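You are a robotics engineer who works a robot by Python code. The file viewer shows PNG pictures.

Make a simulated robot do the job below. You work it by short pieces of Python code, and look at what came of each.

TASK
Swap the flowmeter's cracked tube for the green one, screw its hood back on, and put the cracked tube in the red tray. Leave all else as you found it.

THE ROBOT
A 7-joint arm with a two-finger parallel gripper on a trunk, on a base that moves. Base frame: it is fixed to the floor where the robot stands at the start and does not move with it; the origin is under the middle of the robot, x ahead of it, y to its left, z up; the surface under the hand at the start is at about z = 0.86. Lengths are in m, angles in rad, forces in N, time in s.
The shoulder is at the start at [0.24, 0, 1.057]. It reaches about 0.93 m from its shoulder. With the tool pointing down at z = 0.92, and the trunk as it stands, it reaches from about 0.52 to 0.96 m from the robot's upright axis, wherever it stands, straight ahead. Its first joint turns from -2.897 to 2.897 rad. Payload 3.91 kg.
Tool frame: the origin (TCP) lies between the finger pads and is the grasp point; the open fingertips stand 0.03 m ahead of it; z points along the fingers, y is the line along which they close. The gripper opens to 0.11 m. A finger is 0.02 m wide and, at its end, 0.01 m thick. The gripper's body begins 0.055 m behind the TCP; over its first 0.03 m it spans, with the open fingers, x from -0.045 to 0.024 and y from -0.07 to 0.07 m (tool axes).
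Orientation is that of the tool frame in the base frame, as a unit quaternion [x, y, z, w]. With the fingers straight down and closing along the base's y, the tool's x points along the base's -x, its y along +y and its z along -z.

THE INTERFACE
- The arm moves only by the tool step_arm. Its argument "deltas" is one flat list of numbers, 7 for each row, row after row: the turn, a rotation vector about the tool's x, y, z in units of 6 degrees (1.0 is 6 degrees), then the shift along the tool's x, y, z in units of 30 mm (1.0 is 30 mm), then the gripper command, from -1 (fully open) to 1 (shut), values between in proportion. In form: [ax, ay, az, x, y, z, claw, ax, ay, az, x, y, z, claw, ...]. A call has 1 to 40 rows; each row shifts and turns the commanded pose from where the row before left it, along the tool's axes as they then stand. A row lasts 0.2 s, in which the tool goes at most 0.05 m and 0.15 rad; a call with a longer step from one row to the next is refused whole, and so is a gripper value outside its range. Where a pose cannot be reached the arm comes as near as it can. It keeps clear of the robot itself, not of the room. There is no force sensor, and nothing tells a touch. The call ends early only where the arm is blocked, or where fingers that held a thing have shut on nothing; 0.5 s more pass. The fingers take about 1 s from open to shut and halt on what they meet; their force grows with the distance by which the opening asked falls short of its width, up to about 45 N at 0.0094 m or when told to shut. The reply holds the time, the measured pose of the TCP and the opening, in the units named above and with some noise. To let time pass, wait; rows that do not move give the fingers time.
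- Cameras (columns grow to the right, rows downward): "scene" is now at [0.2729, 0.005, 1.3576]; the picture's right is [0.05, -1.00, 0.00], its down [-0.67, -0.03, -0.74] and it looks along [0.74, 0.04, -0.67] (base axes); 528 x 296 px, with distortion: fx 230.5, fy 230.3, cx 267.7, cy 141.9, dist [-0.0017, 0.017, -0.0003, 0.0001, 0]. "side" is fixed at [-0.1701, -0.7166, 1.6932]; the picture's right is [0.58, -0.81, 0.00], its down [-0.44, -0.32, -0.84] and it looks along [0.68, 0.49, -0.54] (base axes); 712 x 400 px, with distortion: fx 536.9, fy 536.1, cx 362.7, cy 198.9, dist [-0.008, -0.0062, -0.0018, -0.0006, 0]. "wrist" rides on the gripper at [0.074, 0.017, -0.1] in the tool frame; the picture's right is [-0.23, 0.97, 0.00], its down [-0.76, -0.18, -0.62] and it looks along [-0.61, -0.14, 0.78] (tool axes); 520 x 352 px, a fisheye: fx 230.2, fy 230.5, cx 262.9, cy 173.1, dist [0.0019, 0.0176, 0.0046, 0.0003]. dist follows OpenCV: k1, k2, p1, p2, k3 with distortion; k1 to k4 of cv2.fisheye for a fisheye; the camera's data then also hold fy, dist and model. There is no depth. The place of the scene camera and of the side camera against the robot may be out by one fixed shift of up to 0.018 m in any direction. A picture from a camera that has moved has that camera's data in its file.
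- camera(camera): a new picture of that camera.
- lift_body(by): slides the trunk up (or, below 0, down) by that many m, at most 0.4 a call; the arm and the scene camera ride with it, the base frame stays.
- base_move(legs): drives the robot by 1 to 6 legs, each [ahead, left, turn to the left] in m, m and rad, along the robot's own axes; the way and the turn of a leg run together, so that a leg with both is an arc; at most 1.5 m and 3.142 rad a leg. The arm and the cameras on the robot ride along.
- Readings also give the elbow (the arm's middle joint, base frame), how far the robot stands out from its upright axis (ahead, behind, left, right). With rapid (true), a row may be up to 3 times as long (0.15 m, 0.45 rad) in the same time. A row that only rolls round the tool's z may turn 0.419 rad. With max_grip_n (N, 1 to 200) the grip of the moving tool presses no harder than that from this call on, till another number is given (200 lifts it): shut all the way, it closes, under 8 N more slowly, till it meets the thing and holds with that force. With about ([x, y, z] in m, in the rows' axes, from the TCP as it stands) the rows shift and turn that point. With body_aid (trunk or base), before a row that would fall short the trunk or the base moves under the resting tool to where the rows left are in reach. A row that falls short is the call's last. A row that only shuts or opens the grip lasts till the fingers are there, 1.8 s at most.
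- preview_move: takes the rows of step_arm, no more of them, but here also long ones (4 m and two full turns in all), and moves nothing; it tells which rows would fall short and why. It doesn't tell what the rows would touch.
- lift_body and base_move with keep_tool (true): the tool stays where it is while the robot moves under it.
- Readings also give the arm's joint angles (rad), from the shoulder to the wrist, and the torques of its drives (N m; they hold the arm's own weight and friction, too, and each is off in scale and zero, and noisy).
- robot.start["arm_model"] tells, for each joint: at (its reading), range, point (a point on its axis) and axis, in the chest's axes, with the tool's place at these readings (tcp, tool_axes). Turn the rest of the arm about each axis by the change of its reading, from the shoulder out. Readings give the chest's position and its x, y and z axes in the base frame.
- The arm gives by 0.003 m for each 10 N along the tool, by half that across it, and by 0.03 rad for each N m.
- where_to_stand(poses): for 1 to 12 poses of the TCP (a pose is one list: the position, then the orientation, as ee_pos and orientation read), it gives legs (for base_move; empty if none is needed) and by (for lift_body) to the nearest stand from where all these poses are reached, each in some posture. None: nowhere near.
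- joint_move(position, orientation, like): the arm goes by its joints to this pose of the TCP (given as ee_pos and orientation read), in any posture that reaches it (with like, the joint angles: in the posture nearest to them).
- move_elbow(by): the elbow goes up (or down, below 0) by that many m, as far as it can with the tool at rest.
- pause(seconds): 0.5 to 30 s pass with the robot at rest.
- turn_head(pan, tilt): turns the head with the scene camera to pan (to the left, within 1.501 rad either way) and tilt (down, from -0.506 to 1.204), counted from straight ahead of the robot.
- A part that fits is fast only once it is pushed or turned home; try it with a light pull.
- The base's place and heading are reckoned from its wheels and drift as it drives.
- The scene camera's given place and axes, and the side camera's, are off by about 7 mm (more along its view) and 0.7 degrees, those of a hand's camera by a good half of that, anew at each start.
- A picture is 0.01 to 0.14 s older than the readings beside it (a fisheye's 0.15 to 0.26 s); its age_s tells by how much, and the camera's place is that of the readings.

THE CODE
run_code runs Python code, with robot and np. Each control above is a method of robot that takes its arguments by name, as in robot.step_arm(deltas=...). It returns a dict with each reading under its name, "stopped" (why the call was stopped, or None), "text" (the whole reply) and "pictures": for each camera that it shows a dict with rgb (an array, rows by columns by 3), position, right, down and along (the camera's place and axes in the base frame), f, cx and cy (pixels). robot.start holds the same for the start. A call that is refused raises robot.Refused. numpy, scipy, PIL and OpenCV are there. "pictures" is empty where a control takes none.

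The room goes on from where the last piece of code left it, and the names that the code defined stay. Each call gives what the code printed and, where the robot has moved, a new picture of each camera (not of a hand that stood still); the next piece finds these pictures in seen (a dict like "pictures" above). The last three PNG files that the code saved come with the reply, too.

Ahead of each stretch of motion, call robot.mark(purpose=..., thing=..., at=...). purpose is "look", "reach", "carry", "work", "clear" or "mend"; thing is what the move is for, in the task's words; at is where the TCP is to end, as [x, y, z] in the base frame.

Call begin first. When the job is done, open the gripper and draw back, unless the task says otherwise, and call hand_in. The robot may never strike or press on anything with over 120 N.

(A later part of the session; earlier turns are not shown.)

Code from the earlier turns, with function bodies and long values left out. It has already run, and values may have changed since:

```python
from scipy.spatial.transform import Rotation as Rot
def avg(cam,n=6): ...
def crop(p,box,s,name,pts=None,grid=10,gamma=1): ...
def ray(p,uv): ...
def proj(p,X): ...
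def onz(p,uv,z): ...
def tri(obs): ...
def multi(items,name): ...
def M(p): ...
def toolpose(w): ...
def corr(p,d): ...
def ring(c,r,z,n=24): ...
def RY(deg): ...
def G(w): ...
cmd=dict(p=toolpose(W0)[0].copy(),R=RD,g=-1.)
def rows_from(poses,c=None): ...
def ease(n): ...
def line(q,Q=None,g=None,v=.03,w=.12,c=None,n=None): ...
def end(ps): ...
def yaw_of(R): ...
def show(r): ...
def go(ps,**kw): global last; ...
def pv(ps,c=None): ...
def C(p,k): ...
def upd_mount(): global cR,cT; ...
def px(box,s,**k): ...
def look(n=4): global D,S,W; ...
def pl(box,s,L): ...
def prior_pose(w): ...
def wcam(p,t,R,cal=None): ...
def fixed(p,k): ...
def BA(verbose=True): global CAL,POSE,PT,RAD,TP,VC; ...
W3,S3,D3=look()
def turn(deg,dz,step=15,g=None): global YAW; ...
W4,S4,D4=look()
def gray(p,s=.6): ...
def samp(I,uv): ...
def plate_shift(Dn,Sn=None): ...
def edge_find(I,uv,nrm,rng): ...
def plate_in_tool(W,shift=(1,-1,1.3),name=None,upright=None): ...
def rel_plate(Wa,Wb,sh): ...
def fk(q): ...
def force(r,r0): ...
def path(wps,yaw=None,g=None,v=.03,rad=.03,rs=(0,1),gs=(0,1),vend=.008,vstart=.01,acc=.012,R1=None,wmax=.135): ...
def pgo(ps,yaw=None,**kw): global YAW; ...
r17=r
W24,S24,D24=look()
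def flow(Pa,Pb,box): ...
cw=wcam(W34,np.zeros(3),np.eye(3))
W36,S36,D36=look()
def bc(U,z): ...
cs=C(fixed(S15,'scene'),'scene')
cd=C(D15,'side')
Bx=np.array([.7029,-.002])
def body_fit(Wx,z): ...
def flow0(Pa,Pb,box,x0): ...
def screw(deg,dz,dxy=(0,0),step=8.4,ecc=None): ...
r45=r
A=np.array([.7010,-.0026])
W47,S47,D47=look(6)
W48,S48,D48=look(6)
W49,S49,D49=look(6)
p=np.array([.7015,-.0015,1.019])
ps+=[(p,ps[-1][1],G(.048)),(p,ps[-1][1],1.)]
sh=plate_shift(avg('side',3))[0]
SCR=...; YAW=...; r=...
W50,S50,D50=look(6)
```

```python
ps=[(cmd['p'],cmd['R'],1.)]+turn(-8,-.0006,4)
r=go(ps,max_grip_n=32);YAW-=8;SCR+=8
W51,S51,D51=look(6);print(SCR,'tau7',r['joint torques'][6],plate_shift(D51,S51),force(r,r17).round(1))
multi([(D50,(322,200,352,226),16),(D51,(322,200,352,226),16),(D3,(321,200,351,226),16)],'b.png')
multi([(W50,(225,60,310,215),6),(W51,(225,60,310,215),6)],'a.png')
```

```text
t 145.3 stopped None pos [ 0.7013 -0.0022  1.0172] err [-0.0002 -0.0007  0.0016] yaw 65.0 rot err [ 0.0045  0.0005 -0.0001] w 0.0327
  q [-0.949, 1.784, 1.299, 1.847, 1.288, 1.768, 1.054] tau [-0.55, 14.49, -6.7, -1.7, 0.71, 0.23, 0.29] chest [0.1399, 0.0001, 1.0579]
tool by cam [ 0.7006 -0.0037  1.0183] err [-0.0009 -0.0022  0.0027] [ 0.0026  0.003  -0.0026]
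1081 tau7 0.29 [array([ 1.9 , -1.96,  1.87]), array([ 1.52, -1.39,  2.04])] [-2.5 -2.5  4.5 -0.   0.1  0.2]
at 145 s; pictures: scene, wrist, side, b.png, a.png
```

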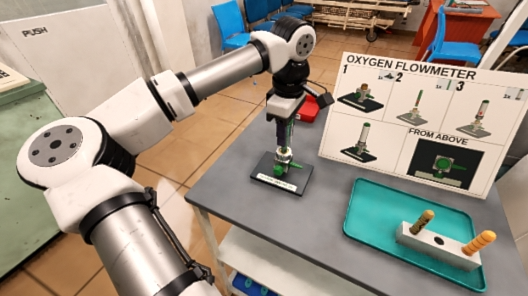

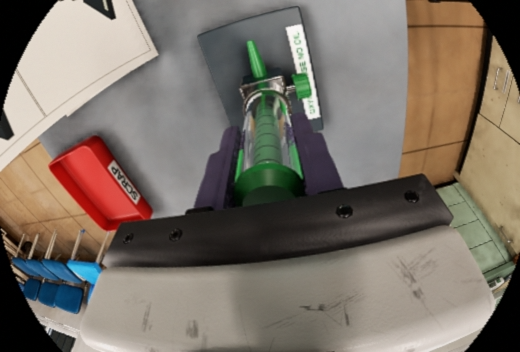

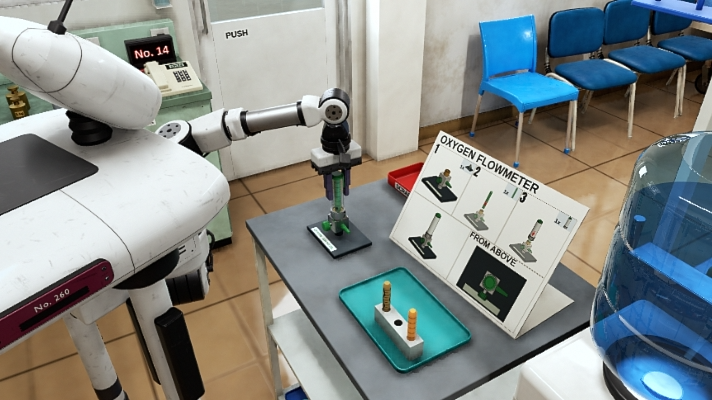

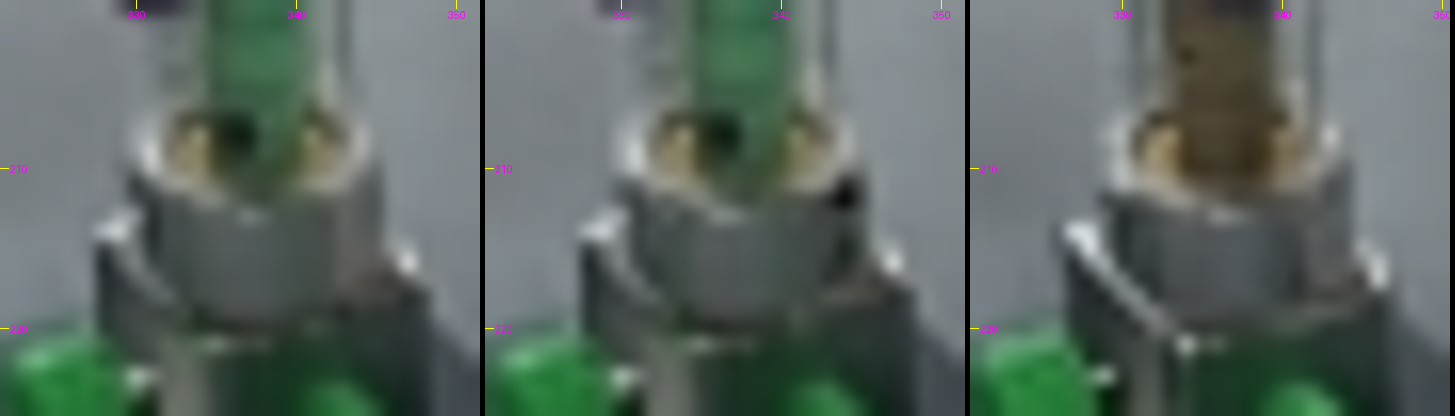

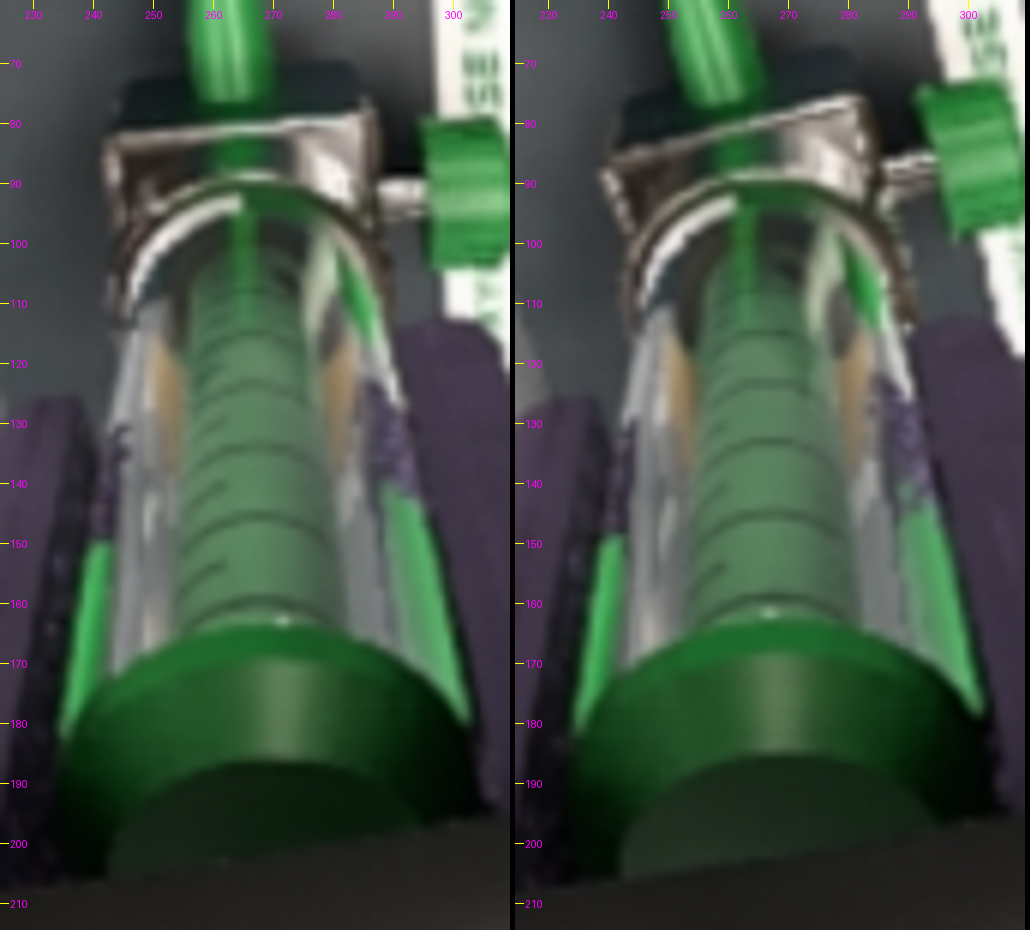

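```python
DD=[]
for i in range(6):
    r=go(turn(-11,-.0001,6));YAW-=11;SCR+=11
    d=avg('side',5);DD.append(d);sh=plate_shift(d)[0];print(SCR,'tau7',r['joint torques'][6],'plate',sh,force(r,r17).round(1))
    if abs(r['joint torques'][6])>.55 or sh[2]<1.2 or r['stopped']:break
W52,S52,D52=look(6)
multi([(d,(322,200,352,226),9) for d in [D51]+DD],'b.png')
```

```text
t 146.1 stopped None pos [ 0.7012 -0.001   1.0172] err [-0.0003  0.0005  0.0017] yaw 54.1 rot err [0.0045 0.     0.0018] w 0.0323
  q [-0.958, 1.819, 1.328, 1.843, 1.264, 1.731, 1.257] tau [0.49, 13.41, -6.83, -1.21, 0.7, -0.89, 0.31] chest [0.1382, 0.0006, 1.0567]
1092 tau7 0.31 plate [ 1.93 -1.94  1.91] [-5.1  0.9  6.8  0.2  0.2  0.3]
t 146.8 stopped None pos [ 0.7013 -0.0009  1.0168] err [-0.0002  0.0006  0.0014] yaw 44.0 rot err [ 0.0033 -0.003   0.0183] w 0.0322
  q [-0.955, 1.803, 1.316, 1.847, 1.279, 1.747, 1.426] tau [1.2, 13.36, -6.36, -1.34, 0.37, -0.21, 0.67] chest [0.1382, 0.0004, 1.0567]
1103 tau7 0.67 plate [ 1.93 -1.91  1.89] [-3.3 -0.1  6.7  0.  -0.   0.6]
tool by cam [ 0.7027 -0.0026  1.0173] err [ 0.0012 -0.0011  0.0019] [ 0.0058 -0.0033  0.019 ]
at 147 s; pictures: scene, wrist, side, b.png
```

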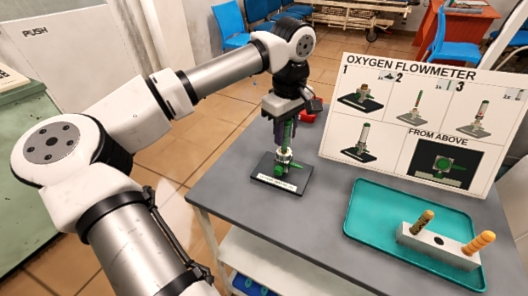

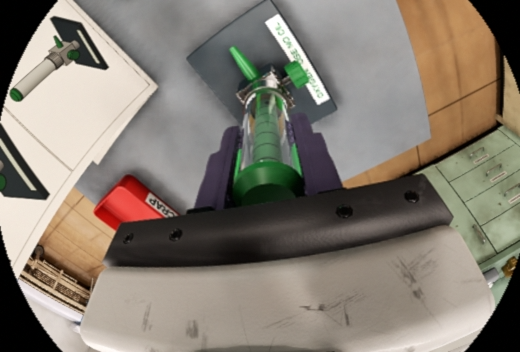

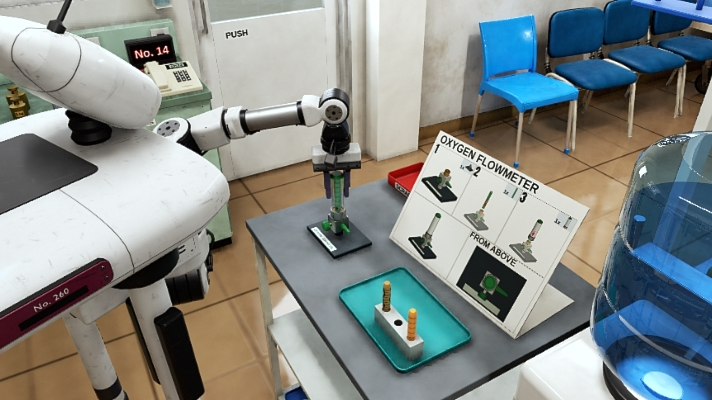

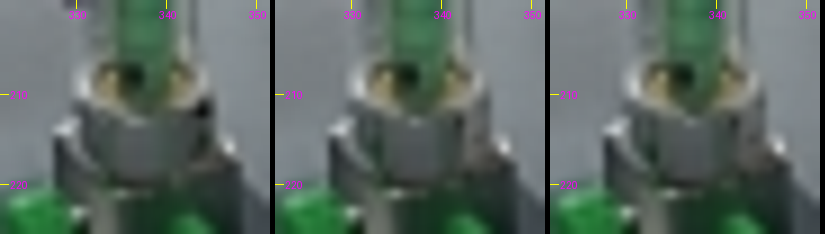

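```python
multi([(W36,(360,65,470,180),7),(W24,(55,112,168,225),7)],'a.png')
multi([(S36,(260,82,330,128),12),(D36,(380,152,430,202),12)],'b.png')
```

```text
at 147 s; pictures: a.png, b.png
```

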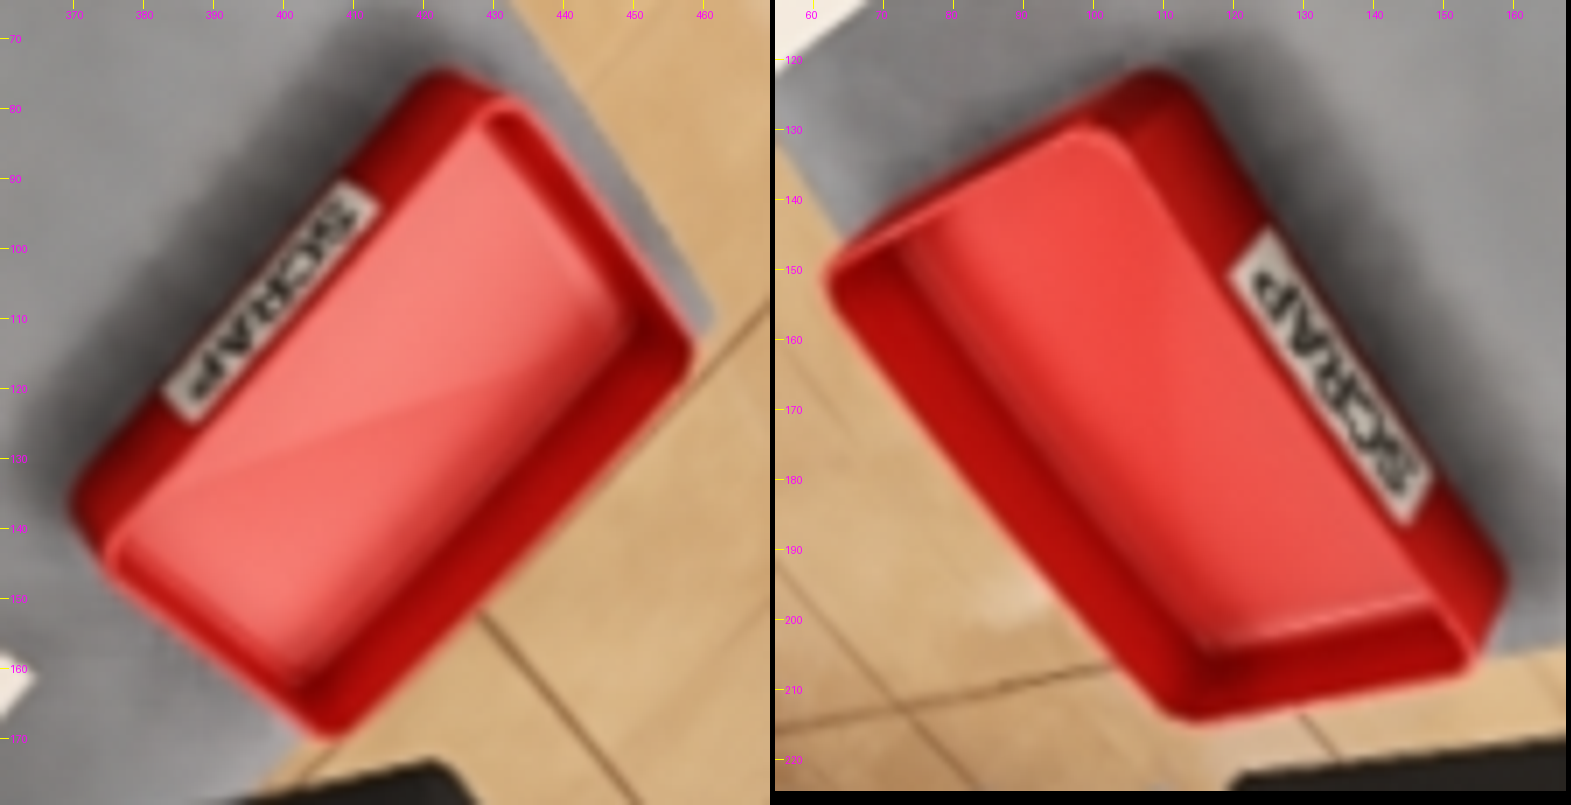

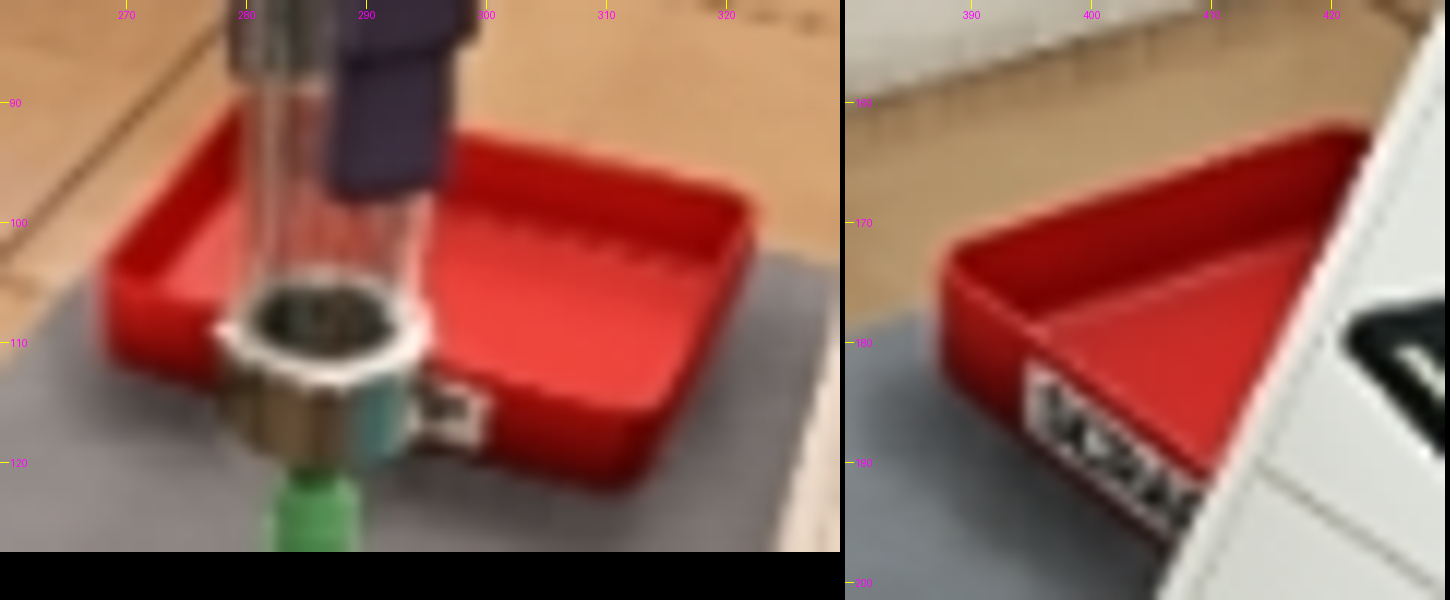

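```python
c36=C(W36,'wrist');c24=C(W24,'wrist')
a=px((360,65),7,FL=(503,100),BL=(695,352),BR=(330,740),FR=(108,556))
b=px((55,112),7,FL=(1475-775,668),BL=(1180-775,720),BR=(827-775,280),FR=(1100-775,130))
s_=dict(FL=(268.2,105.3),BR=(322,98.5),FR=(313.3,115.7),BL=(281,88.8));d_=dict(FL=(387.7,173),BL=(421,161.5))
TR={}
for k in a:
    TR[k],e=tri([(c36,a[k]),(c24,b[k]),(cs,s_[k])]+([(cd,d_[k])] if k in d_ else []));print(k,TR[k],e)
TC=np.mean(list(TR.values()),0);dl=TR['FL']+TR['BL']-TR['FR']-TR['BR'];print(TC,np.degrees(np.arctan2(dl[1],dl[0])),np.linalg.norm(dl)/2,np.linalg.norm(TR['BL']-TR['FL']))
print('placard TL',tri([(cs,(343.5,51)),(cd,(439.5,129.5))]))
def RT(yaw,lean,roll=0):
    # lean>0: fingers point toward the camera's side (tool +x)
    u=RY(yaw).apply([1,0,0])
    return Rot.from_rotvec(u*np.radians(roll))*RY(yaw)*Rot.from_euler('y',lean,degrees=True)
Rg=RT(150,-40);Rr=RT(110,45,-12)
print(Rg.apply([0,0,1]),Rr.apply([0,0,1]),(Rr*Rg.inv()).apply([0,0,-1]))
Hh=np.array([.5233,-.268])
pg=np.r_[Hh,.951]-Rg.apply([0,0,.014])
print(pg)
print(robot.where_to_stand(poses=[[*pg,*Rg.as_quat()],[1.005,-.01,.893,*Rr.as_quat()]])['text'])
```

```text
FL [1.0043 0.0478 0.888 ] [array([ 0. , -0.7]), array([-0. , -1.3]), array([ 0. , -0.8]), array([-0.1,  0.2])]
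BL [1.1183 0.001  0.8904] [array([0. , 0.3]), array([-0.3,  0.2]), array([-0.2,  0. ]), array([-0.1,  0.3])]
BR [ 1.0491 -0.1555  0.8927] [array([-0.1, -0.6]), array([-0.2, -0.2]), array([ 0.2, -0.3])]
FR [ 0.9404 -0.1109  0.8882] [array([ 0. , -0.2]), array([ 0.1, -0.2]), array([ 0.1, -0.1])]
[ 1.028  -0.0544  0.8898] 67.10775770151757 0.17109183677177703 0.1232058909419062
placard TL (array([ 0.9152, -0.1576,  1.1212]), [array([-0. , -0.3]), array([-0. ,  0.3])])
[-0.5567  0.3214 -0.766 ] [ 0.1037 -0.7147 -0.6917] [ 0.3237 -0.9423 -0.0853]
[ 0.5311 -0.2725  0.9617]
legs: [[0.15, 0.075, 0.0]]
by: 0.0
at 147 s; pictures: scene, wrist, side
```

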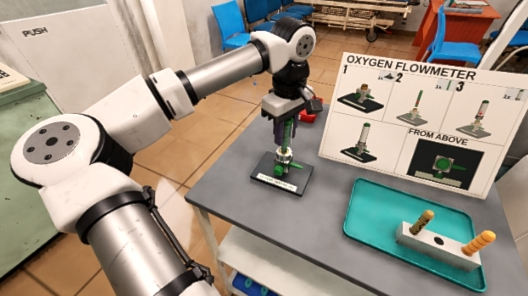

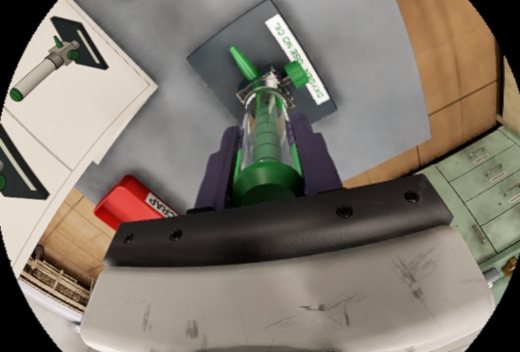

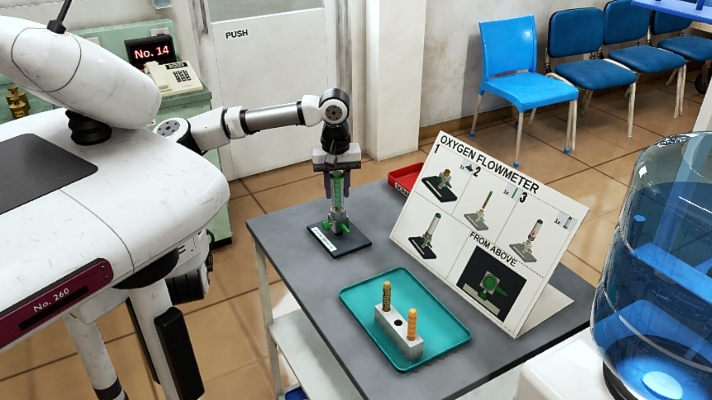

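```python
for q4 in(.035,.2,.4,.6,.8):
    pt=fk([0,1.5,0,q4,0,0,0])[3];print(q4,np.linalg.norm(pt[5]-pt[1]).round(4),end='; ')
print()
tx=np.array([np.cos(np.radians(-22.9)),np.sin(np.radians(-22.9)),0]);ty=np.cross([0,0,1],tx)
def boxpts(x,y,z,d=.005):
    g=np.meshgrid(*[np.linspace(a,b,max(2,int(abs(b-a)/d)+1)) for a,b in(x,y,z)]);return np.c_[g[0].ravel(),g[1].ravel(),g[2].ravel()]
def handpts(w):
    L=[boxpts((-.01,.01),(s*w/2,s*(w/2+.01)),(0,.03)) for s in(1,-1)]+[boxpts((-.01,.01),(s*w/2,s*(w/2+.015)),(-.055,0)) for s in(1,-1)]
    L+=[boxpts((-.045,.024),(-.07,.07),(-.11,-.055),.01),boxpts((.055,.115),(-.005,.045),(-.145,-.08),.01),boxpts((-.05,.05),(-.05,.05),(-.26,-.11),.02)]
    return np.vstack(L)
def tray_clear(P_):
    a=(P_-TC)@tx;b=(P_-TC)@ty;e=np.maximum(abs(a)-.0635,abs(b)-.0885)
    return np.hypot(np.clip(abs(e)-.0015,0,9),np.clip(P_[:,2]-.89,0,9)).min(),P_[:,2].min()-.861
PB=np.array([[.7742,-.1083,.86],[.9152,-.1576,1.1212]]);pdir=PT['cBR']-PT['cBL']
PLP=np.array([PB[0]+(PB[1]-PB[0])*s+pdir*t for s in np.linspace(0,1,31) for t in np.linspace(0,1,43)])
from scipy.spatial import cKDTree
KP=cKDTree(PLP)
AL=40;cr=np.array([0,0,.016]);dT=RT(0,-AL).inv().apply([0,0,-1]);TOP=.018
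tubeT=np.array([cr+dT*s for s in np.linspace(-TOP,.114-TOP,24)])
def laypose(h,lean,roll,ca,cb,zc=.882):
    R=RT(h+180,lean,roll);d=R.apply(dT);c=TC+ca*tx+cb*ty;x=c-d*(.057-TOP);x[2]=zc
    return x-R.apply(cr),R
HPn=handpts(.03)
for h,lean,roll,ca,cb in[(-70,45,-12,0,0),(-70,45,-25,-.005,0),(-60,45,-10,0,0),(-60,45,-20,0,0),(-60,45,-20,0,-.02),(-50,45,-10,0,0),(-50,45,-20,0,0),(-80,45,-30,-.012,0),(-90,45,-30,-.015,-.01),(-40,45,-10,0,0),(-40,45,0,0,0),(-23,45,0,0,.02)]:
    p,R=laypose(h,lean,roll,ca,cb);wr=p+R.apply([0,0,-.205])
    Q=p+R.apply(HPn);tb=p+R.apply(tubeT)
    ws=robot.where_to_stand(poses=[[*p,*R.as_quat()]])
    print(h,lean,roll,ca,cb,p,'wr',np.linalg.norm(wr-[.24,0,1.057]).round(3),'tray',np.round(tray_clear(Q),3),'tube',np.round(tray_clear(tb),3),'plac',KP.query(Q)[0].min().round(3),ws['text'].replace('\n',' '))
print(robot.where_to_stand(poses=[[*pg,*Rg.as_quat()]])['text'],last['stands out'])
```

```text
0.035 0.7212; 0.2 0.7235; 0.4 0.7197; 0.6 0.7087; 0.8 0.6907; 
-70 45 -12 0 0 [ 1.0137 -0.0062  0.8931] wr 0.766 tray [ 0.004 -0.001] tube [0.024 0.013] plac 0.168 legs: [[0.225, 0.3, 0.0]] by: 0.0
-70 45 -25 -0.005 0 [ 1.0121 -0.0032  0.8923] wr 0.796 tray [ 0.004 -0.005] tube [0.02  0.013] plac 0.183 legs: [[0.225, 0.3, 0.0]] by: 0.0
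-60 45 -10 0 0 [ 1.0051 -0.0097  0.8931] wr 0.726 tray [ 0.001 -0.   ] tube [0.017 0.013] plac 0.152 legs: [[0.15, 0.075, 0.0]] by: 0.0
-60 45 -20 0 0 [ 1.0073 -0.0085  0.8926] wr 0.752 tray [ 0.006 -0.003] tube [0.018 0.013] plac 0.165 legs: [[0.15, 0.075, 0.0]] by: 0.0
-60 45 -20 0 -0.02 [ 0.9995 -0.0269  0.8926] wr 0.741 tray [ 0.003 -0.003] tube [0.018 0.013] plac 0.146 legs: [[0.15, 0.075, 0.0]] by: 0.0
-50 45 -10 0 0 [ 0.9977 -0.0143  0.8931] wr 0.693 tray [ 0.001 -0.   ] tube [0.012 0.013] plac 0.138 legs: [[0.15, 0.075, 0.0]] by: 0.0
-50 45 -20 0 0 [ 0.9996 -0.0128  0.8926] wr 0.717 tray [ 0.004 -0.003] tube [0.012 0.013] plac 0.151 legs: [[0.15, 0.075, 0.0]] by: 0.0
-80 45 -30 -0.012 0 [1.0155 0.0009 0.8918] wr 0.837 tray [ 0.    -0.006] tube [0.021 0.014] plac 0.201 legs: [[0.3, 0.45, 0.0], [0.0, 0.0, -0.262]] by: 0.0
-90 45 -30 -0.015 -0.01 [ 1.0177 -0.0076  0.8918] wr 0.862 tray [ 0.005 -0.006] tube [0.024 0.014] plac 0.197 legs: [[0.375, 0.525, 0.0], [0.0, 0.0, -0.262]] by: 0.0
-40 45 -10 0 0 [ 0.9912 -0.0202  0.8931] wr 0.663 tray [ 0.001 -0.   ] tube [0.008 0.013] plac 0.125 legs: [[0.075, 0.075, 0.0]] by: 0.0
-40 45 0 0 0 [ 0.9896 -0.0222  0.8933] wr 0.643 tray [0.    0.004] tube [0.008 0.013] plac 0.109 legs: [[0.075, 0.0, 0.0]] by: 0.0
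-23 45 0 0 0.02 [ 0.9896 -0.0164  0.8933] wr 0.618 tray [0.001 0.004] tube [0.005 0.013] plac 0.096 legs: [[0.075, 0.0, 0.0]] by: 0.0
legs: []
by: 0.0 [0.758, 0.34, 0.34, 0.34]
at 147 s; pictures: scene, wrist, side
```

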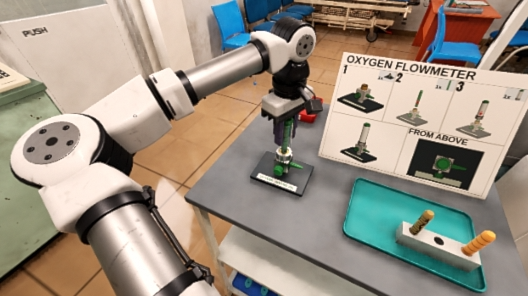

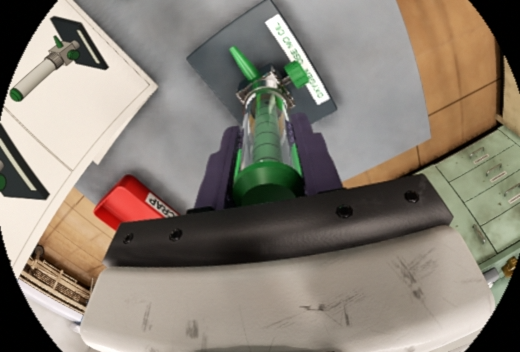

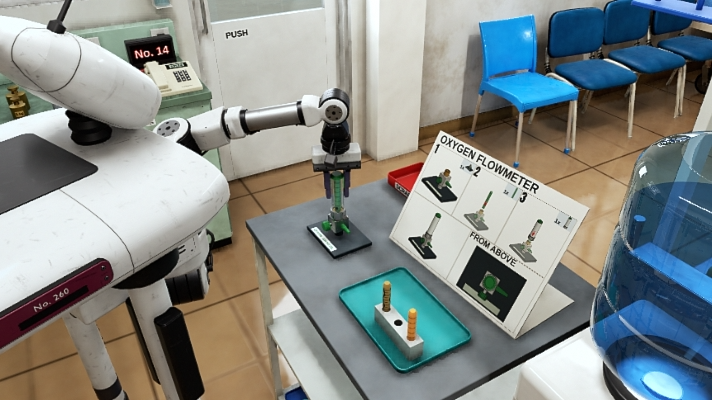

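```python
Rg=RT(150,-AL);pg=np.r_[Hh,.971-TOP]-Rg.apply(cr)
for h,lean,roll,ca,cb in[(-70,45,12,0,0),(-70,45,20,0,-.01),(-60,42,10,0,0),(-60,42,15,0,-.01),(-65,42,15,0,-.01),(-80,45,25,0,-.01),(-55,42,5,0,0)]:
    p,R=laypose(h,lean,roll,ca,cb,.888);wr=p+R.apply([0,0,-.205])
    Q=p+R.apply(HPn);tb=p+R.apply(tubeT)
    print(h,lean,roll,ca,cb,p,'wr',wr,np.linalg.norm(wr-[.24,0,1.057]).round(3),'tray',np.round(tray_clear(Q),3),'tube',np.round(tray_clear(tb),3),'plac',KP.query(Q)[0].min().round(3))
    rr=pv([(cmd['p']+[0,0,.1],cmd['R'],0),(pg+[0,0,.08],Rg,0),(pg,Rg,0),(pg+[0,0,.2],Rg,0),(np.array([.75,0,1.2]),RT(135,10),0),(p+[0,0,.15],R,0),(p,R,0)])
```

```text
-70 45 12 0 0 [ 1.008  -0.0083  0.8991] wr [0.9301 0.1176 1.0409] 0.7 tray [0.    0.005] tube [0.023 0.019] plac 0.116
would fall short: row 4, 5 (row 4: joint 2, 6 at its end (1 is at the shoulder); short by 0.049 m and 0.0 rad; another posture of the arm reaches the last pose; with body_aid the robot looks for a place from which the rows are in reach)
-70 45 20 0 -0.01 [ 1.0022 -0.0182  0.8986] wr [0.9061 0.1011 1.0348] 0.674 tray [0.    0.003] tube [0.022 0.019] plac 0.093
would fall short: row 4, 5 (row 4: joint 2, 6 at its end (1 is at the shoulder); short by 0.049 m and 0.0 rad; another posture of the arm reaches the last pose; with body_aid the robot looks for a place from which the rows are in reach)
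-60 42 10 0 0 [ 1.0007 -0.0132  0.8997] wr [0.9092 0.0924 1.0497] 0.676 tray [0.    0.006] tube [0.016 0.014] plac 0.107
would fall short: row 4, 5 (row 4: joint 2, 6 at its end (1 is at the shoulder); short by 0.049 m and 0.0 rad; another posture of the arm reaches the last pose; with body_aid the robot looks for a place from which the rows are in reach)
-60 42 15 0 -0.01 [ 0.9956 -0.0231  0.8995] wr [0.8928 0.0759 1.0466] 0.657 tray [0.    0.004] tube [0.016 0.014] plac 0.086
would fall short: row 4, 5 (row 4: joint 2, 6 at its end (1 is at the shoulder); short by 0.049 m and 0.0 rad; another posture of the arm reaches the last pose; with body_aid the robot looks for a place from which the rows are in reach)
-65 42 15 0 -0.01 [ 0.9992 -0.0208  0.8995] wr [0.9055 0.0868 1.0466] 0.671 tray [0.    0.004] tube [0.019 0.014] plac 0.092
would fall short: row 4, 5 (row 4: joint 2, 6 at its end (1 is at the shoulder); short by 0.049 m and 0.0 rad; another posture of the arm reaches the last pose; with body_aid the robot looks for a place from which the rows are in reach)
-80 45 25 0 -0.01 [ 1.0093 -0.0153  0.8983] wr [0.9238 0.1168 1.0296] 0.694 tray [0.    0.001] tube [0.029 0.019] plac 0.1
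would fall short: row 4, 5 (row 4: joint 2, 6 at its end (1 is at the shoulder); short by 0.049 m and 0.0 rad; another posture of the arm reaches the last pose; with body_aid the robot looks for a place from which the rows are in reach)
-55 42 5 0 0 [ 0.9985 -0.0149  0.8998] wr [0.9089 0.0899 1.0516] 0.675 tray [0.001 0.008] tube [0.014 0.014] plac 0.115
would fall short: row 4, 5 (row 4: joint 2, 6 at its end (1 is at the shoulder); short by 0.049 m and 0.0 rad; another posture of the arm reaches the last pose; with body_aid the robot looks for a place from which the rows are in reach)
at 147 s; pictures: scene, wrist, side
```

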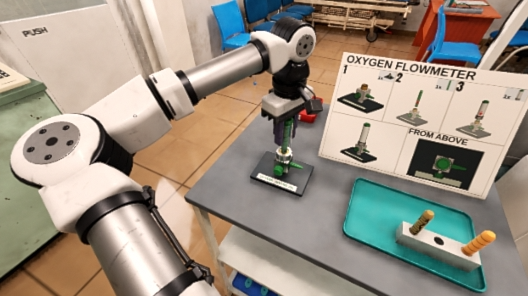

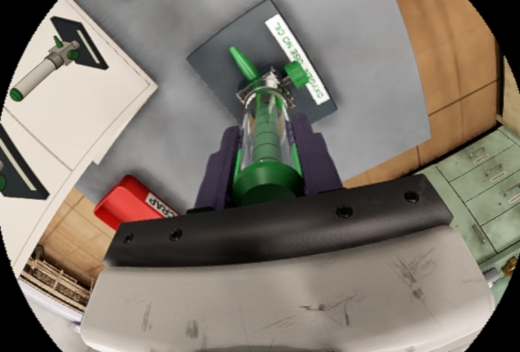

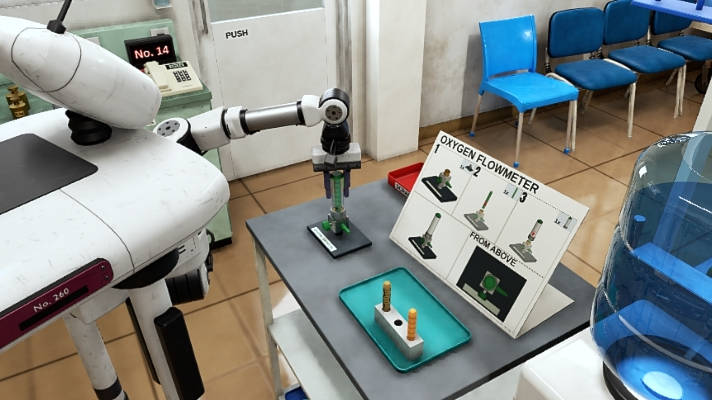

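```python
import itertools
res=[];HPn=handpts(.028)
for AL in(45,50):
    cr=np.array([0,0,.016]);dT=RT(0,-AL).inv().apply([0,0,-1])
    for TOP in(.02,.028):
        tubeT=np.array([cr+dT*s for s in np.linspace(-TOP,.114-TOP,24)])
        for h,lean,roll,cb in itertools.product((-50,-58,-66),(26,32,38),(5,12,18),(0,-.012,-.022)):
            p,R=laypose(h,lean,roll,0,cb,.888);wr=np.linalg.norm(p+R.apply([0,0,-.205])-[.24,0,1.057])
            if wr>.70:continue
            Q=p+R.apply(HPn);tb=p+R.apply(tubeT);a=tray_clear(Q);b=tray_clear(tb)
            res.append((min(a[0],b[0]-.0075),AL,TOP,h,lean,roll,cb,wr,*a,*b,KP.query(Q)[0].min()))
res.sort(reverse=True)
print(np.array(res[:25]))
```

```text
[[  0.0095  45.       0.028  -58.      26.       5.      -0.022    0.6991   0.0104   0.008    0.017   -0.0009   0.0801]
 [  0.0086  50.       0.028  -58.      26.       5.      -0.022    0.6989   0.01     0.008    0.0161   0.0063   0.0803]
 [  0.0084  45.       0.028  -58.      32.       5.       0.       0.6994   0.0085   0.0078   0.0159   0.0077   0.1032]
 [  0.0084  45.       0.028  -58.      32.       5.      -0.022    0.6894   0.0085   0.0078   0.0159   0.0077   0.0827]
 [  0.0084  45.       0.028  -58.      32.       5.      -0.012    0.6939   0.0085   0.0078   0.0159   0.0077   0.092 ]
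 [  0.0083  45.       0.028  -66.      26.      12.      -0.012    0.6944   0.0083   0.0054   0.02    -0.0004   0.0697]
 [  0.0083  45.       0.028  -66.      26.      12.      -0.022    0.6902   0.0083   0.0054   0.02    -0.0004   0.0611]
 [  0.0083  45.       0.028  -66.      26.      12.       0.       0.6996   0.0083   0.0054   0.02    -0.0004   0.0805]
 [  0.0082  50.       0.028  -66.      26.      12.      -0.012    0.6946   0.0082   0.0054   0.0197   0.0066   0.0704]
 [  0.0082  50.       0.028  -66.      26.      12.      -0.022    0.6904   0.0082   0.0054   0.0197   0.0066   0.0617]
 [  0.0082  50.       0.028  -66.      26.      12.       0.       0.6998   0.0082   0.0054   0.0197   0.0066   0.0812]
 [  0.008   45.       0.028  -58.      26.      12.      -0.012    0.6815   0.008    0.0054   0.0157  -0.0004   0.0684]
 [  0.008   45.       0.028  -58.      26.      12.      -0.022    0.6774   0.008    0.0054   0.0157  -0.0004   0.0608]
 [  0.008   45.       0.028  -58.      26.      12.       0.       0.6865   0.008    0.0054   0.0157  -0.0004   0.0782]
 [  0.0079  50.       0.028  -58.      32.       5.       0.       0.6994   0.0083   0.0078   0.0154   0.0151   0.1036]
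 [  0.0079  50.       0.028  -58.      32.       5.      -0.022    0.6894   0.0083   0.0078   0.0154   0.0151   0.083 ]
 [  0.0079  50.       0.028  -58.      32.       5.      -0.012    0.6939   0.0083   0.0078   0.0154   0.0151   0.0923]
 [  0.0076  50.       0.028  -58.      26.      12.       0.       0.6866   0.0077   0.0054   0.0151   0.0066   0.0788]
 [  0.0076  50.       0.028  -58.      26.      12.      -0.022    0.6775   0.0077   0.0054   0.0151   0.0066   0.0613]
 [  0.0076  50.       0.028  -58.      26.      12.      -0.012    0.6815   0.0077   0.0054   0.0151   0.0066   0.0689]
 [  0.0071  45.       0.028  -58.      38.       5.      -0.022    0.6814   0.0071   0.0078   0.0154   0.0166   0.0896]
 [  0.0071  45.       0.028  -58.      38.       5.      -0.012    0.6861   0.0071   0.0078   0.0154   0.0166   0.0991]
 [  0.0071  45.       0.028  -58.      38.       5.       0.       0.6919   0.0071   0.0078   0.0154   0.0166   0.1104]
 [  0.0071  50.       0.028  -58.      38.       5.      -0.022    0.6815   0.0071   0.0078   0.0153   0.024    0.0898]
 [  0.0071  50.       0.028  -58.      38.       5.      -0.012    0.6862   0.0071   0.0078   0.0153   0.024    0.0994]]
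at 147 s; pictures: none, as the robot has not moved
```

```python
AL=45;TOP=.028;dT=RT(0,-AL).inv().apply([0,0,-1]);tubeT=np.array([cr+dT*s for s in np.linspace(-TOP,.114-TOP,24)])
Rg=RT(170,-AL);pg=np.r_[Hh,.971-TOP]-Rg.apply(cr)
pl_,Rl=laypose(-60,32,9,0,-.008,.888)
FM=np.vstack([ring(Bx,.017,z) for z in np.arange(.87,1.051,.005)]+[ring(Bx,.005,1.05)]);KF=cKDTree(FM)
KO=cKDTree(np.vstack([ring(PT['otop'],.0075,z,8) for z in np.arange(.9,.972,.005)]))
KC=cKDTree(np.vstack([ring(Hh,.0075,z,8) for z in np.arange(.9,.972,.005)]))
def clear(ps,tube=False):
    o=[]
    for p,R,g in ps:
        Q=handpts(max(.015,(1-g)*.055))
        if tube:Q=np.r_[Q,tubeT]
        Q=p+R.apply(Q);o.append([K.query(Q)[0].min() for K in(KP,KF,KO,KC)]+[tray_clear(Q)[0]])
    return np.array(o)
save=dict(cmd)
p_open=np.array([.7017,-.0015,1.0175])
cmd.update(p=p_open,g=G(.052))
pre=pg-Rg.apply([0,0,.075])
P1=path([[*p_open[:2],1.125],pre+[0,0,.02],pg],R1=Rg,rs=(.16,.85),g=G(.04),gs=(.4,.8),rad=[.045,.04],v=.035)
cmd.update(end(P1));cmd['g']=1.
P2=path([pg+[0,0,.10],[.66,-.13,1.17],[.84,.04,1.17],pl_+[-.025,.02,.13],pl_+[-.003,.002,.03]],R1=Rl,rs=(.065,.55),rad=[.04,.08,.08,.05],v=.04,vstart=.006)
cmd.update(save)
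print(len(P1),len(P2));print(clear(P1).round(3).T);print(clear(P2,True).round(3).T)
r=pv(P1)
r=pv(P1[3::4]+[P1[-1]]+P2[1::2]+[P2[-1],(pl_,Rl,1.)])
```

```text
27 30
[[0.143 0.149 0.158 0.17  0.179 0.176 0.171 0.167 0.16  0.153 0.147 0.143 0.14  0.126 0.11  0.094 0.079 0.067 0.057 0.05  0.043 0.038 0.04  0.042
  0.043 0.044 0.045]
 [0.008 0.008 0.008 0.009 0.033 0.039 0.042 0.05  0.059 0.069 0.078 0.089 0.1   0.112 0.116 0.123 0.132 0.145 0.16  0.177 0.194 0.203 0.206 0.206
  0.207 0.207 0.208]
 [0.321 0.327 0.337 0.35  0.351 0.328 0.306 0.285 0.265 0.249 0.236 0.228 0.222 0.219 0.206 0.189 0.172 0.156 0.139 0.121 0.098 0.073 0.059 0.054
  0.052 0.05  0.05 ]
 [0.243 0.251 0.263 0.28  0.287 0.269 0.249 0.231 0.215 0.204 0.194 0.177 0.16  0.144 0.128 0.113 0.099 0.086 0.074 0.063 0.052 0.035 0.018 0.013
  0.013 0.013 0.013]
 [0.243 0.25  0.26  0.274 0.291 0.292 0.288 0.285 0.281 0.279 0.278 0.274 0.268 0.264 0.261 0.259 0.258 0.258 0.26  0.262 0.263 0.264 0.261 0.259
  0.255 0.252 0.251]]
[[0.048 0.055 0.064 0.078 0.099 0.12  0.133 0.142 0.154 0.162 0.155 0.149 0.141 0.133 0.122 0.109 0.101 0.1   0.102 0.103 0.109 0.113 0.091 0.077
  0.073 0.075 0.077 0.079 0.08  0.081]
 [0.208 0.208 0.208 0.21  0.211 0.197 0.181 0.173 0.169 0.164 0.146 0.13  0.118 0.109 0.105 0.1   0.105 0.118 0.124 0.119 0.117 0.126 0.138 0.144
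  0.15  0.155 0.158 0.158 0.157 0.157]
 [0.062 0.062 0.063 0.067 0.086 0.113 0.144 0.174 0.203 0.232 0.26  0.289 0.319 0.349 0.38  0.411 0.442 0.473 0.495 0.505 0.507 0.511 0.516 0.519
  0.52  0.519 0.519 0.518 0.518 0.518]
 [0.001 0.001 0.002 0.006 0.004 0.033 0.068 0.101 0.133 0.164 0.194 0.224 0.251 0.277 0.307 0.341 0.373 0.401 0.421 0.43  0.432 0.436 0.442 0.445
  0.446 0.446 0.445 0.444 0.443 0.443]
 [0.253 0.259 0.269 0.284 0.301 0.301 0.288 0.279 0.272 0.269 0.268 0.268 0.269 0.27  0.27  0.27  0.267 0.257 0.237 0.21  0.181 0.157 0.13  0.103
  0.079 0.058 0.042 0.032 0.026 0.022]]
every row is in reach
every row is in reach
at 147 s; pictures: scene, wrist, side
```

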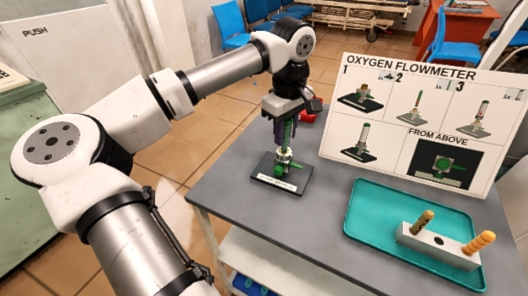

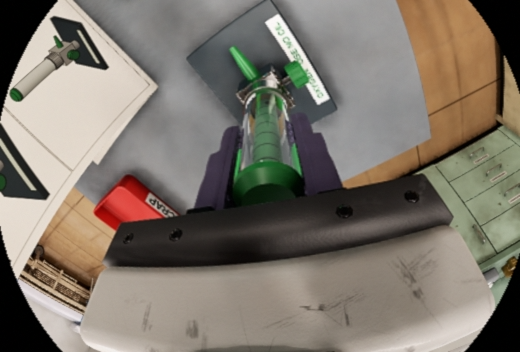

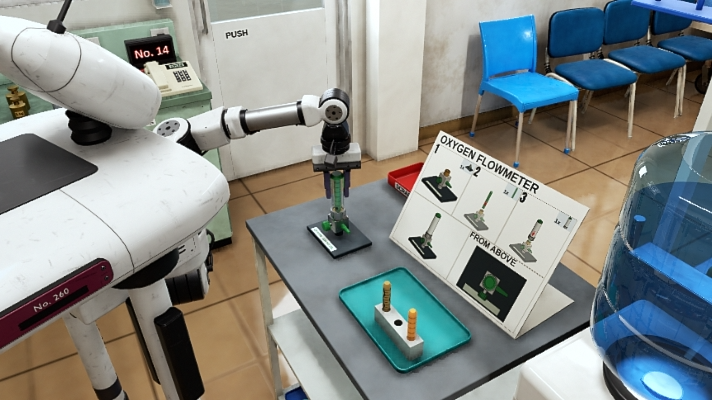

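```python
Rg=RT(188,-AL);pg=np.r_[Hh,.971-TOP]-Rg.apply(cr);pre=pg-Rg.apply([0,0,.075])
robot.mark(purpose='clear',thing="flowmeter's hood",at=[.7017,-.0015,1.1])
r=go([(p_open,cmd['R'],G(.054))])
P1=path([[*p_open[:2],1.125],pre+[0,0,.02],pg],R1=Rg,rs=(.16,.85),g=G(.04),gs=(.4,.8),rad=[.045,.04],v=.035)
c=clear(P1);print(len(P1),c.min(0),c[6:].min(0))
assert c[:,0].min()>.04 and c[6:,1].min()>.02
robot.mark(purpose='reach',thing="cracked tube",at=pg.tolist())
r=pgo(P1)
W53,S53,D53=look()
crop(W53,(200,60,330,200),7,'a.png',pts=proj(cw,tubeT))
multi([(D53,(310,160,375,265),9),(S53,(245,105,320,200),9)],'b.png')
```

```text
t 147.5 stopped None pos [ 0.7038 -0.0031  1.0165] err [ 0.0021 -0.0016 -0.001 ] yaw 42.7 rot err [ 0.0015 -0.0037 -0.0051] w 0.0544
  q [-0.951, 1.801, 1.314, 1.845, 1.281, 1.749, 1.45] tau [0.47, 15.21, -8.37, -1.3, 0.02, 0.16, 0.1] chest [0.1405, -0.0001, 1.0577]
29 [0.0461 0.0089 0.0479 0.0126 0.2163] [0.0461 0.0375 0.0479 0.0126 0.2163]
every row is in reach
t 153.8 stopped None pos [ 0.5345 -0.2656  0.9535] err [-0.      0.0008 -0.0008] yaw -172.0 rot err [ 0.0055  0.0032 -0.0055] w 0.0402
  q [-0.375, 1.866, 1.703, 1.791, 0.52, 1.487, -1.395] tau [0.0, 15.83, -8.23, -1.24, -0.75, 0.22, 0.08] chest [0.1402, 0.0005, 1.0563]
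tool by cam [ 0.5343 -0.2659  0.9544] err [-0.0002  0.0006  0.0001] [ 0.0036  0.0013 -0.004 ]
at 154 s; pictures: scene, wrist, side, a.png, b.png
```

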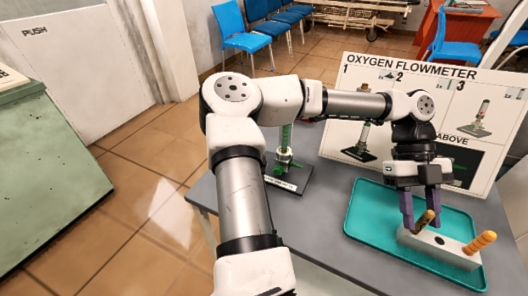

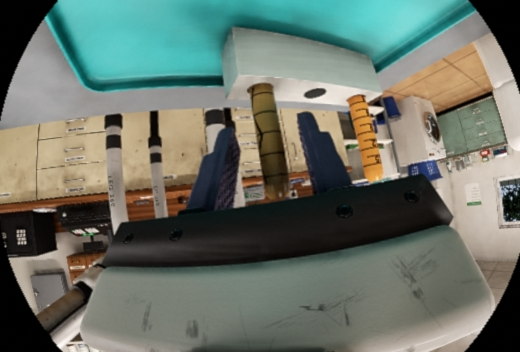

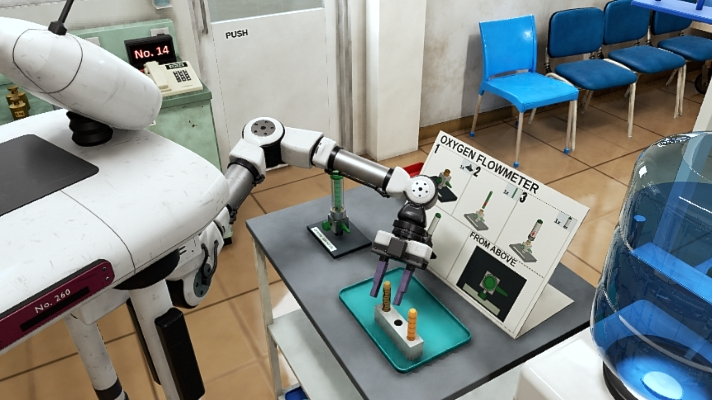

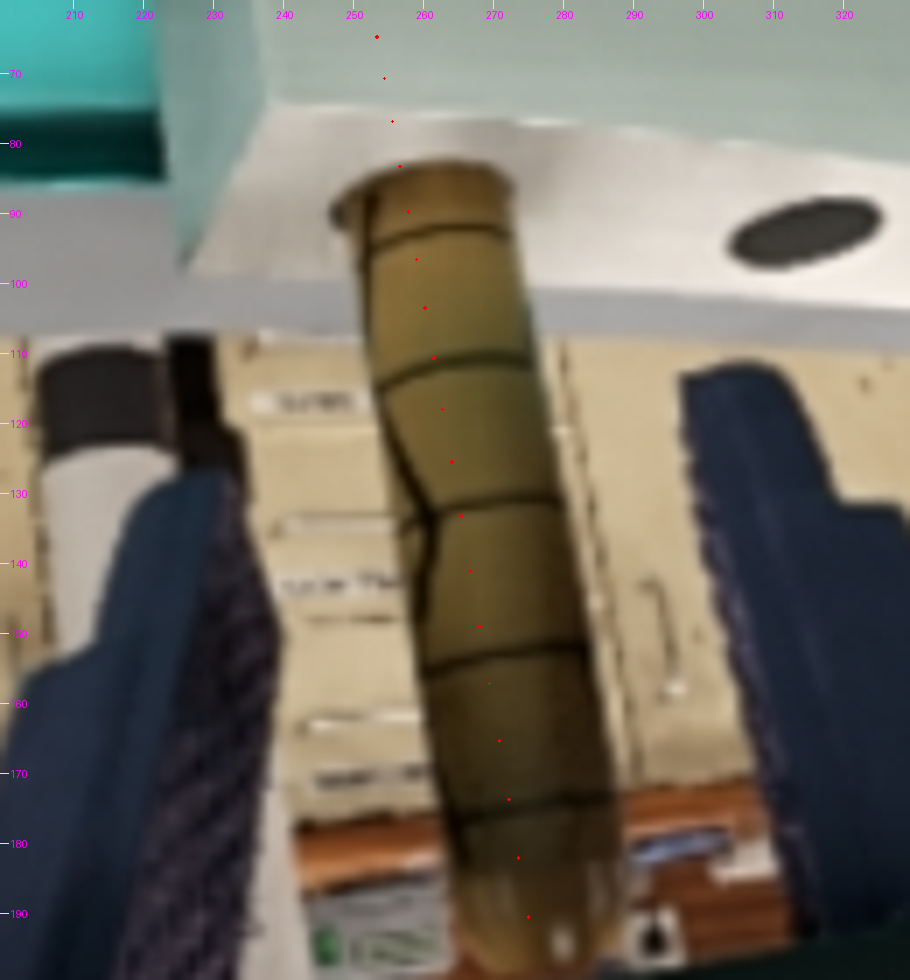

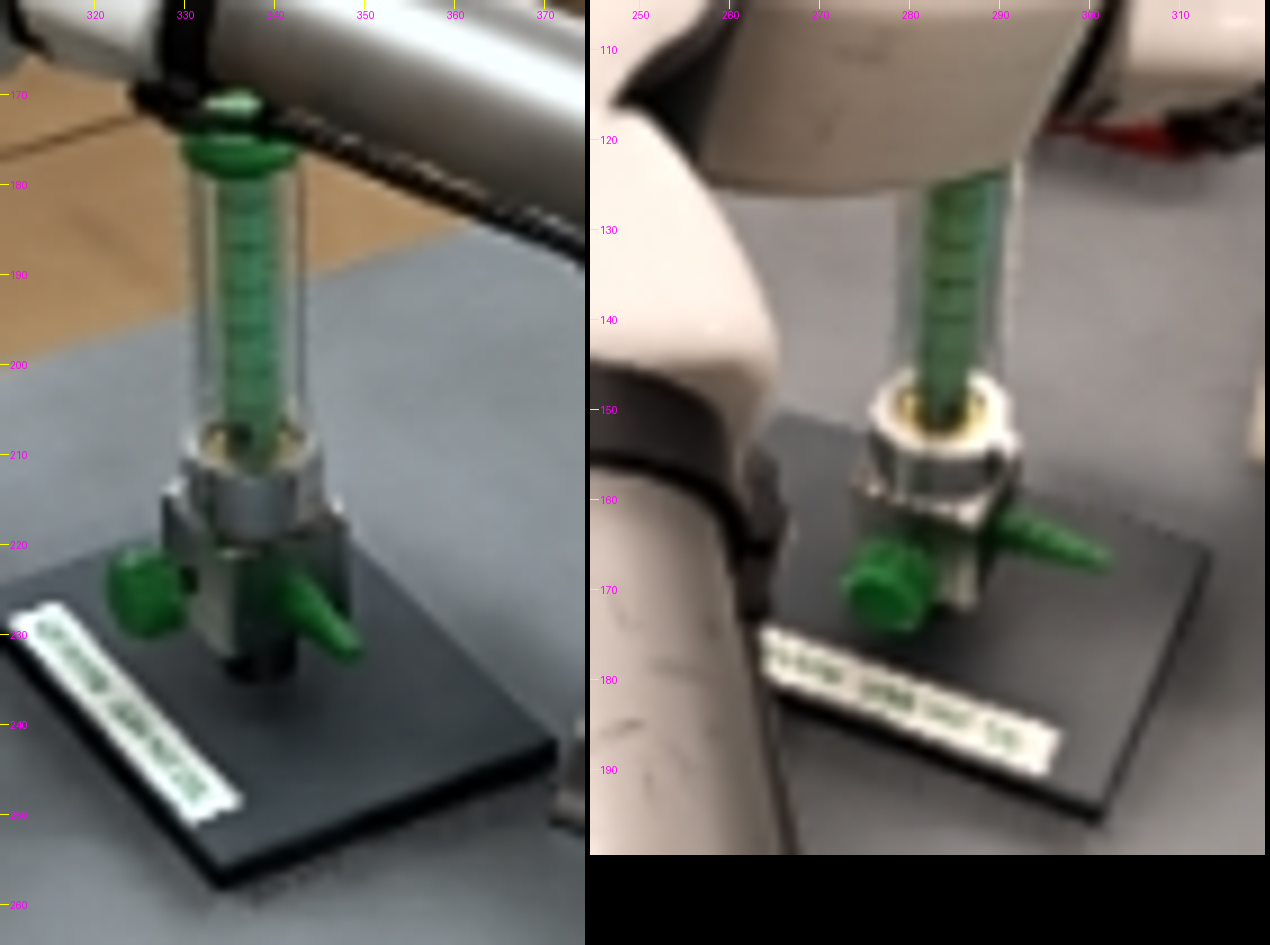

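```python
pg2=pg+Rg.apply([0,.0018,0])
r=go([(pg2,Rg,G(.03)),(pg2,Rg,1.)],max_grip_n=20)
assert r['grip_width']>.01
P2=path([pg2+[0,0,.105],[.66,-.13,1.17],[.84,.04,1.17],pl_+[-.018,.014,.09]],R1=Rl,rs=(.075,.7),rad=[.04,.08,.08,.05],v=.04,vstart=.006)
c=clear(P2,True);print(len(P2),c.min(0))
assert c[:,0].min()>.04 and c[:,1].min()>.05
robot.mark(purpose='carry',thing="cracked tube",at=pl_.tolist())
r=pgo(P2);r54=r
W54,S54,D54=look()
print('elbow',r['elbow'],fk(r['joint angles'])[3]+r['chest position'])
Xp=np.r_[pl_+Rl.apply(tubeT),np.array(list(TR.values()))]
crop(W54,(100,0,440,230),4,'a.png',pts=np.r_[proj(C(W54,'wrist'),Xp),proj(cw,tubeT[[0,-1]])])
```

```text
t 155.9 stopped None pos [ 0.5352 -0.2677  0.9532] err [ 0.0004  0.0005 -0.0011] yaw -172.0 rot err [ 0.0055  0.0032 -0.0055] w 0.0149
  q [-0.37, 1.866, 1.703, 1.787, 0.52, 1.487, -1.396] tau [0.29, 15.69, -8.1, -1.44, -0.73, 0.27, 0.04] chest [0.1402, 0.0005, 1.0563]
29 [0.0521 0.0992 0.0572 0.0015 0.0687]
every row is in reach
t 162.2 stopped None pos [ 0.9879 -0.0191  0.9912] err [ 0.0021 -0.0016 -0.0002] yaw 114.0 rot err [ 0.0016  0.0021 -0.008 ] w 0.0149
  q [-0.511, 1.581, 1.223, 0.883, 1.536, 1.325, 0.752] tau [0.07, 23.58, -6.92, 2.43, -0.21, -0.4, 0.02] chest [0.1407, -0.0003, 1.0562]
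tool by cam [ 0.9873 -0.0199  0.991 ] err [ 0.0015 -0.0023 -0.0004] [ 0.0028  0.0011 -0.0077]
elbow [0.5691, 0.1467, 1.0732] [[ 0.2407 -0.0003  1.1562]
 [ 0.2407 -0.0003  1.0562]
 [ 0.3349  0.0525  1.0573]
 [ 0.5708  0.1468  1.0719]
 [ 0.6889  0.1411  1.0957]
 [ 0.9108  0.0617  1.1617]
 [ 0.9372  0.0341  1.103 ]]
at 162 s; pictures: scene, wrist, side, a.png
```

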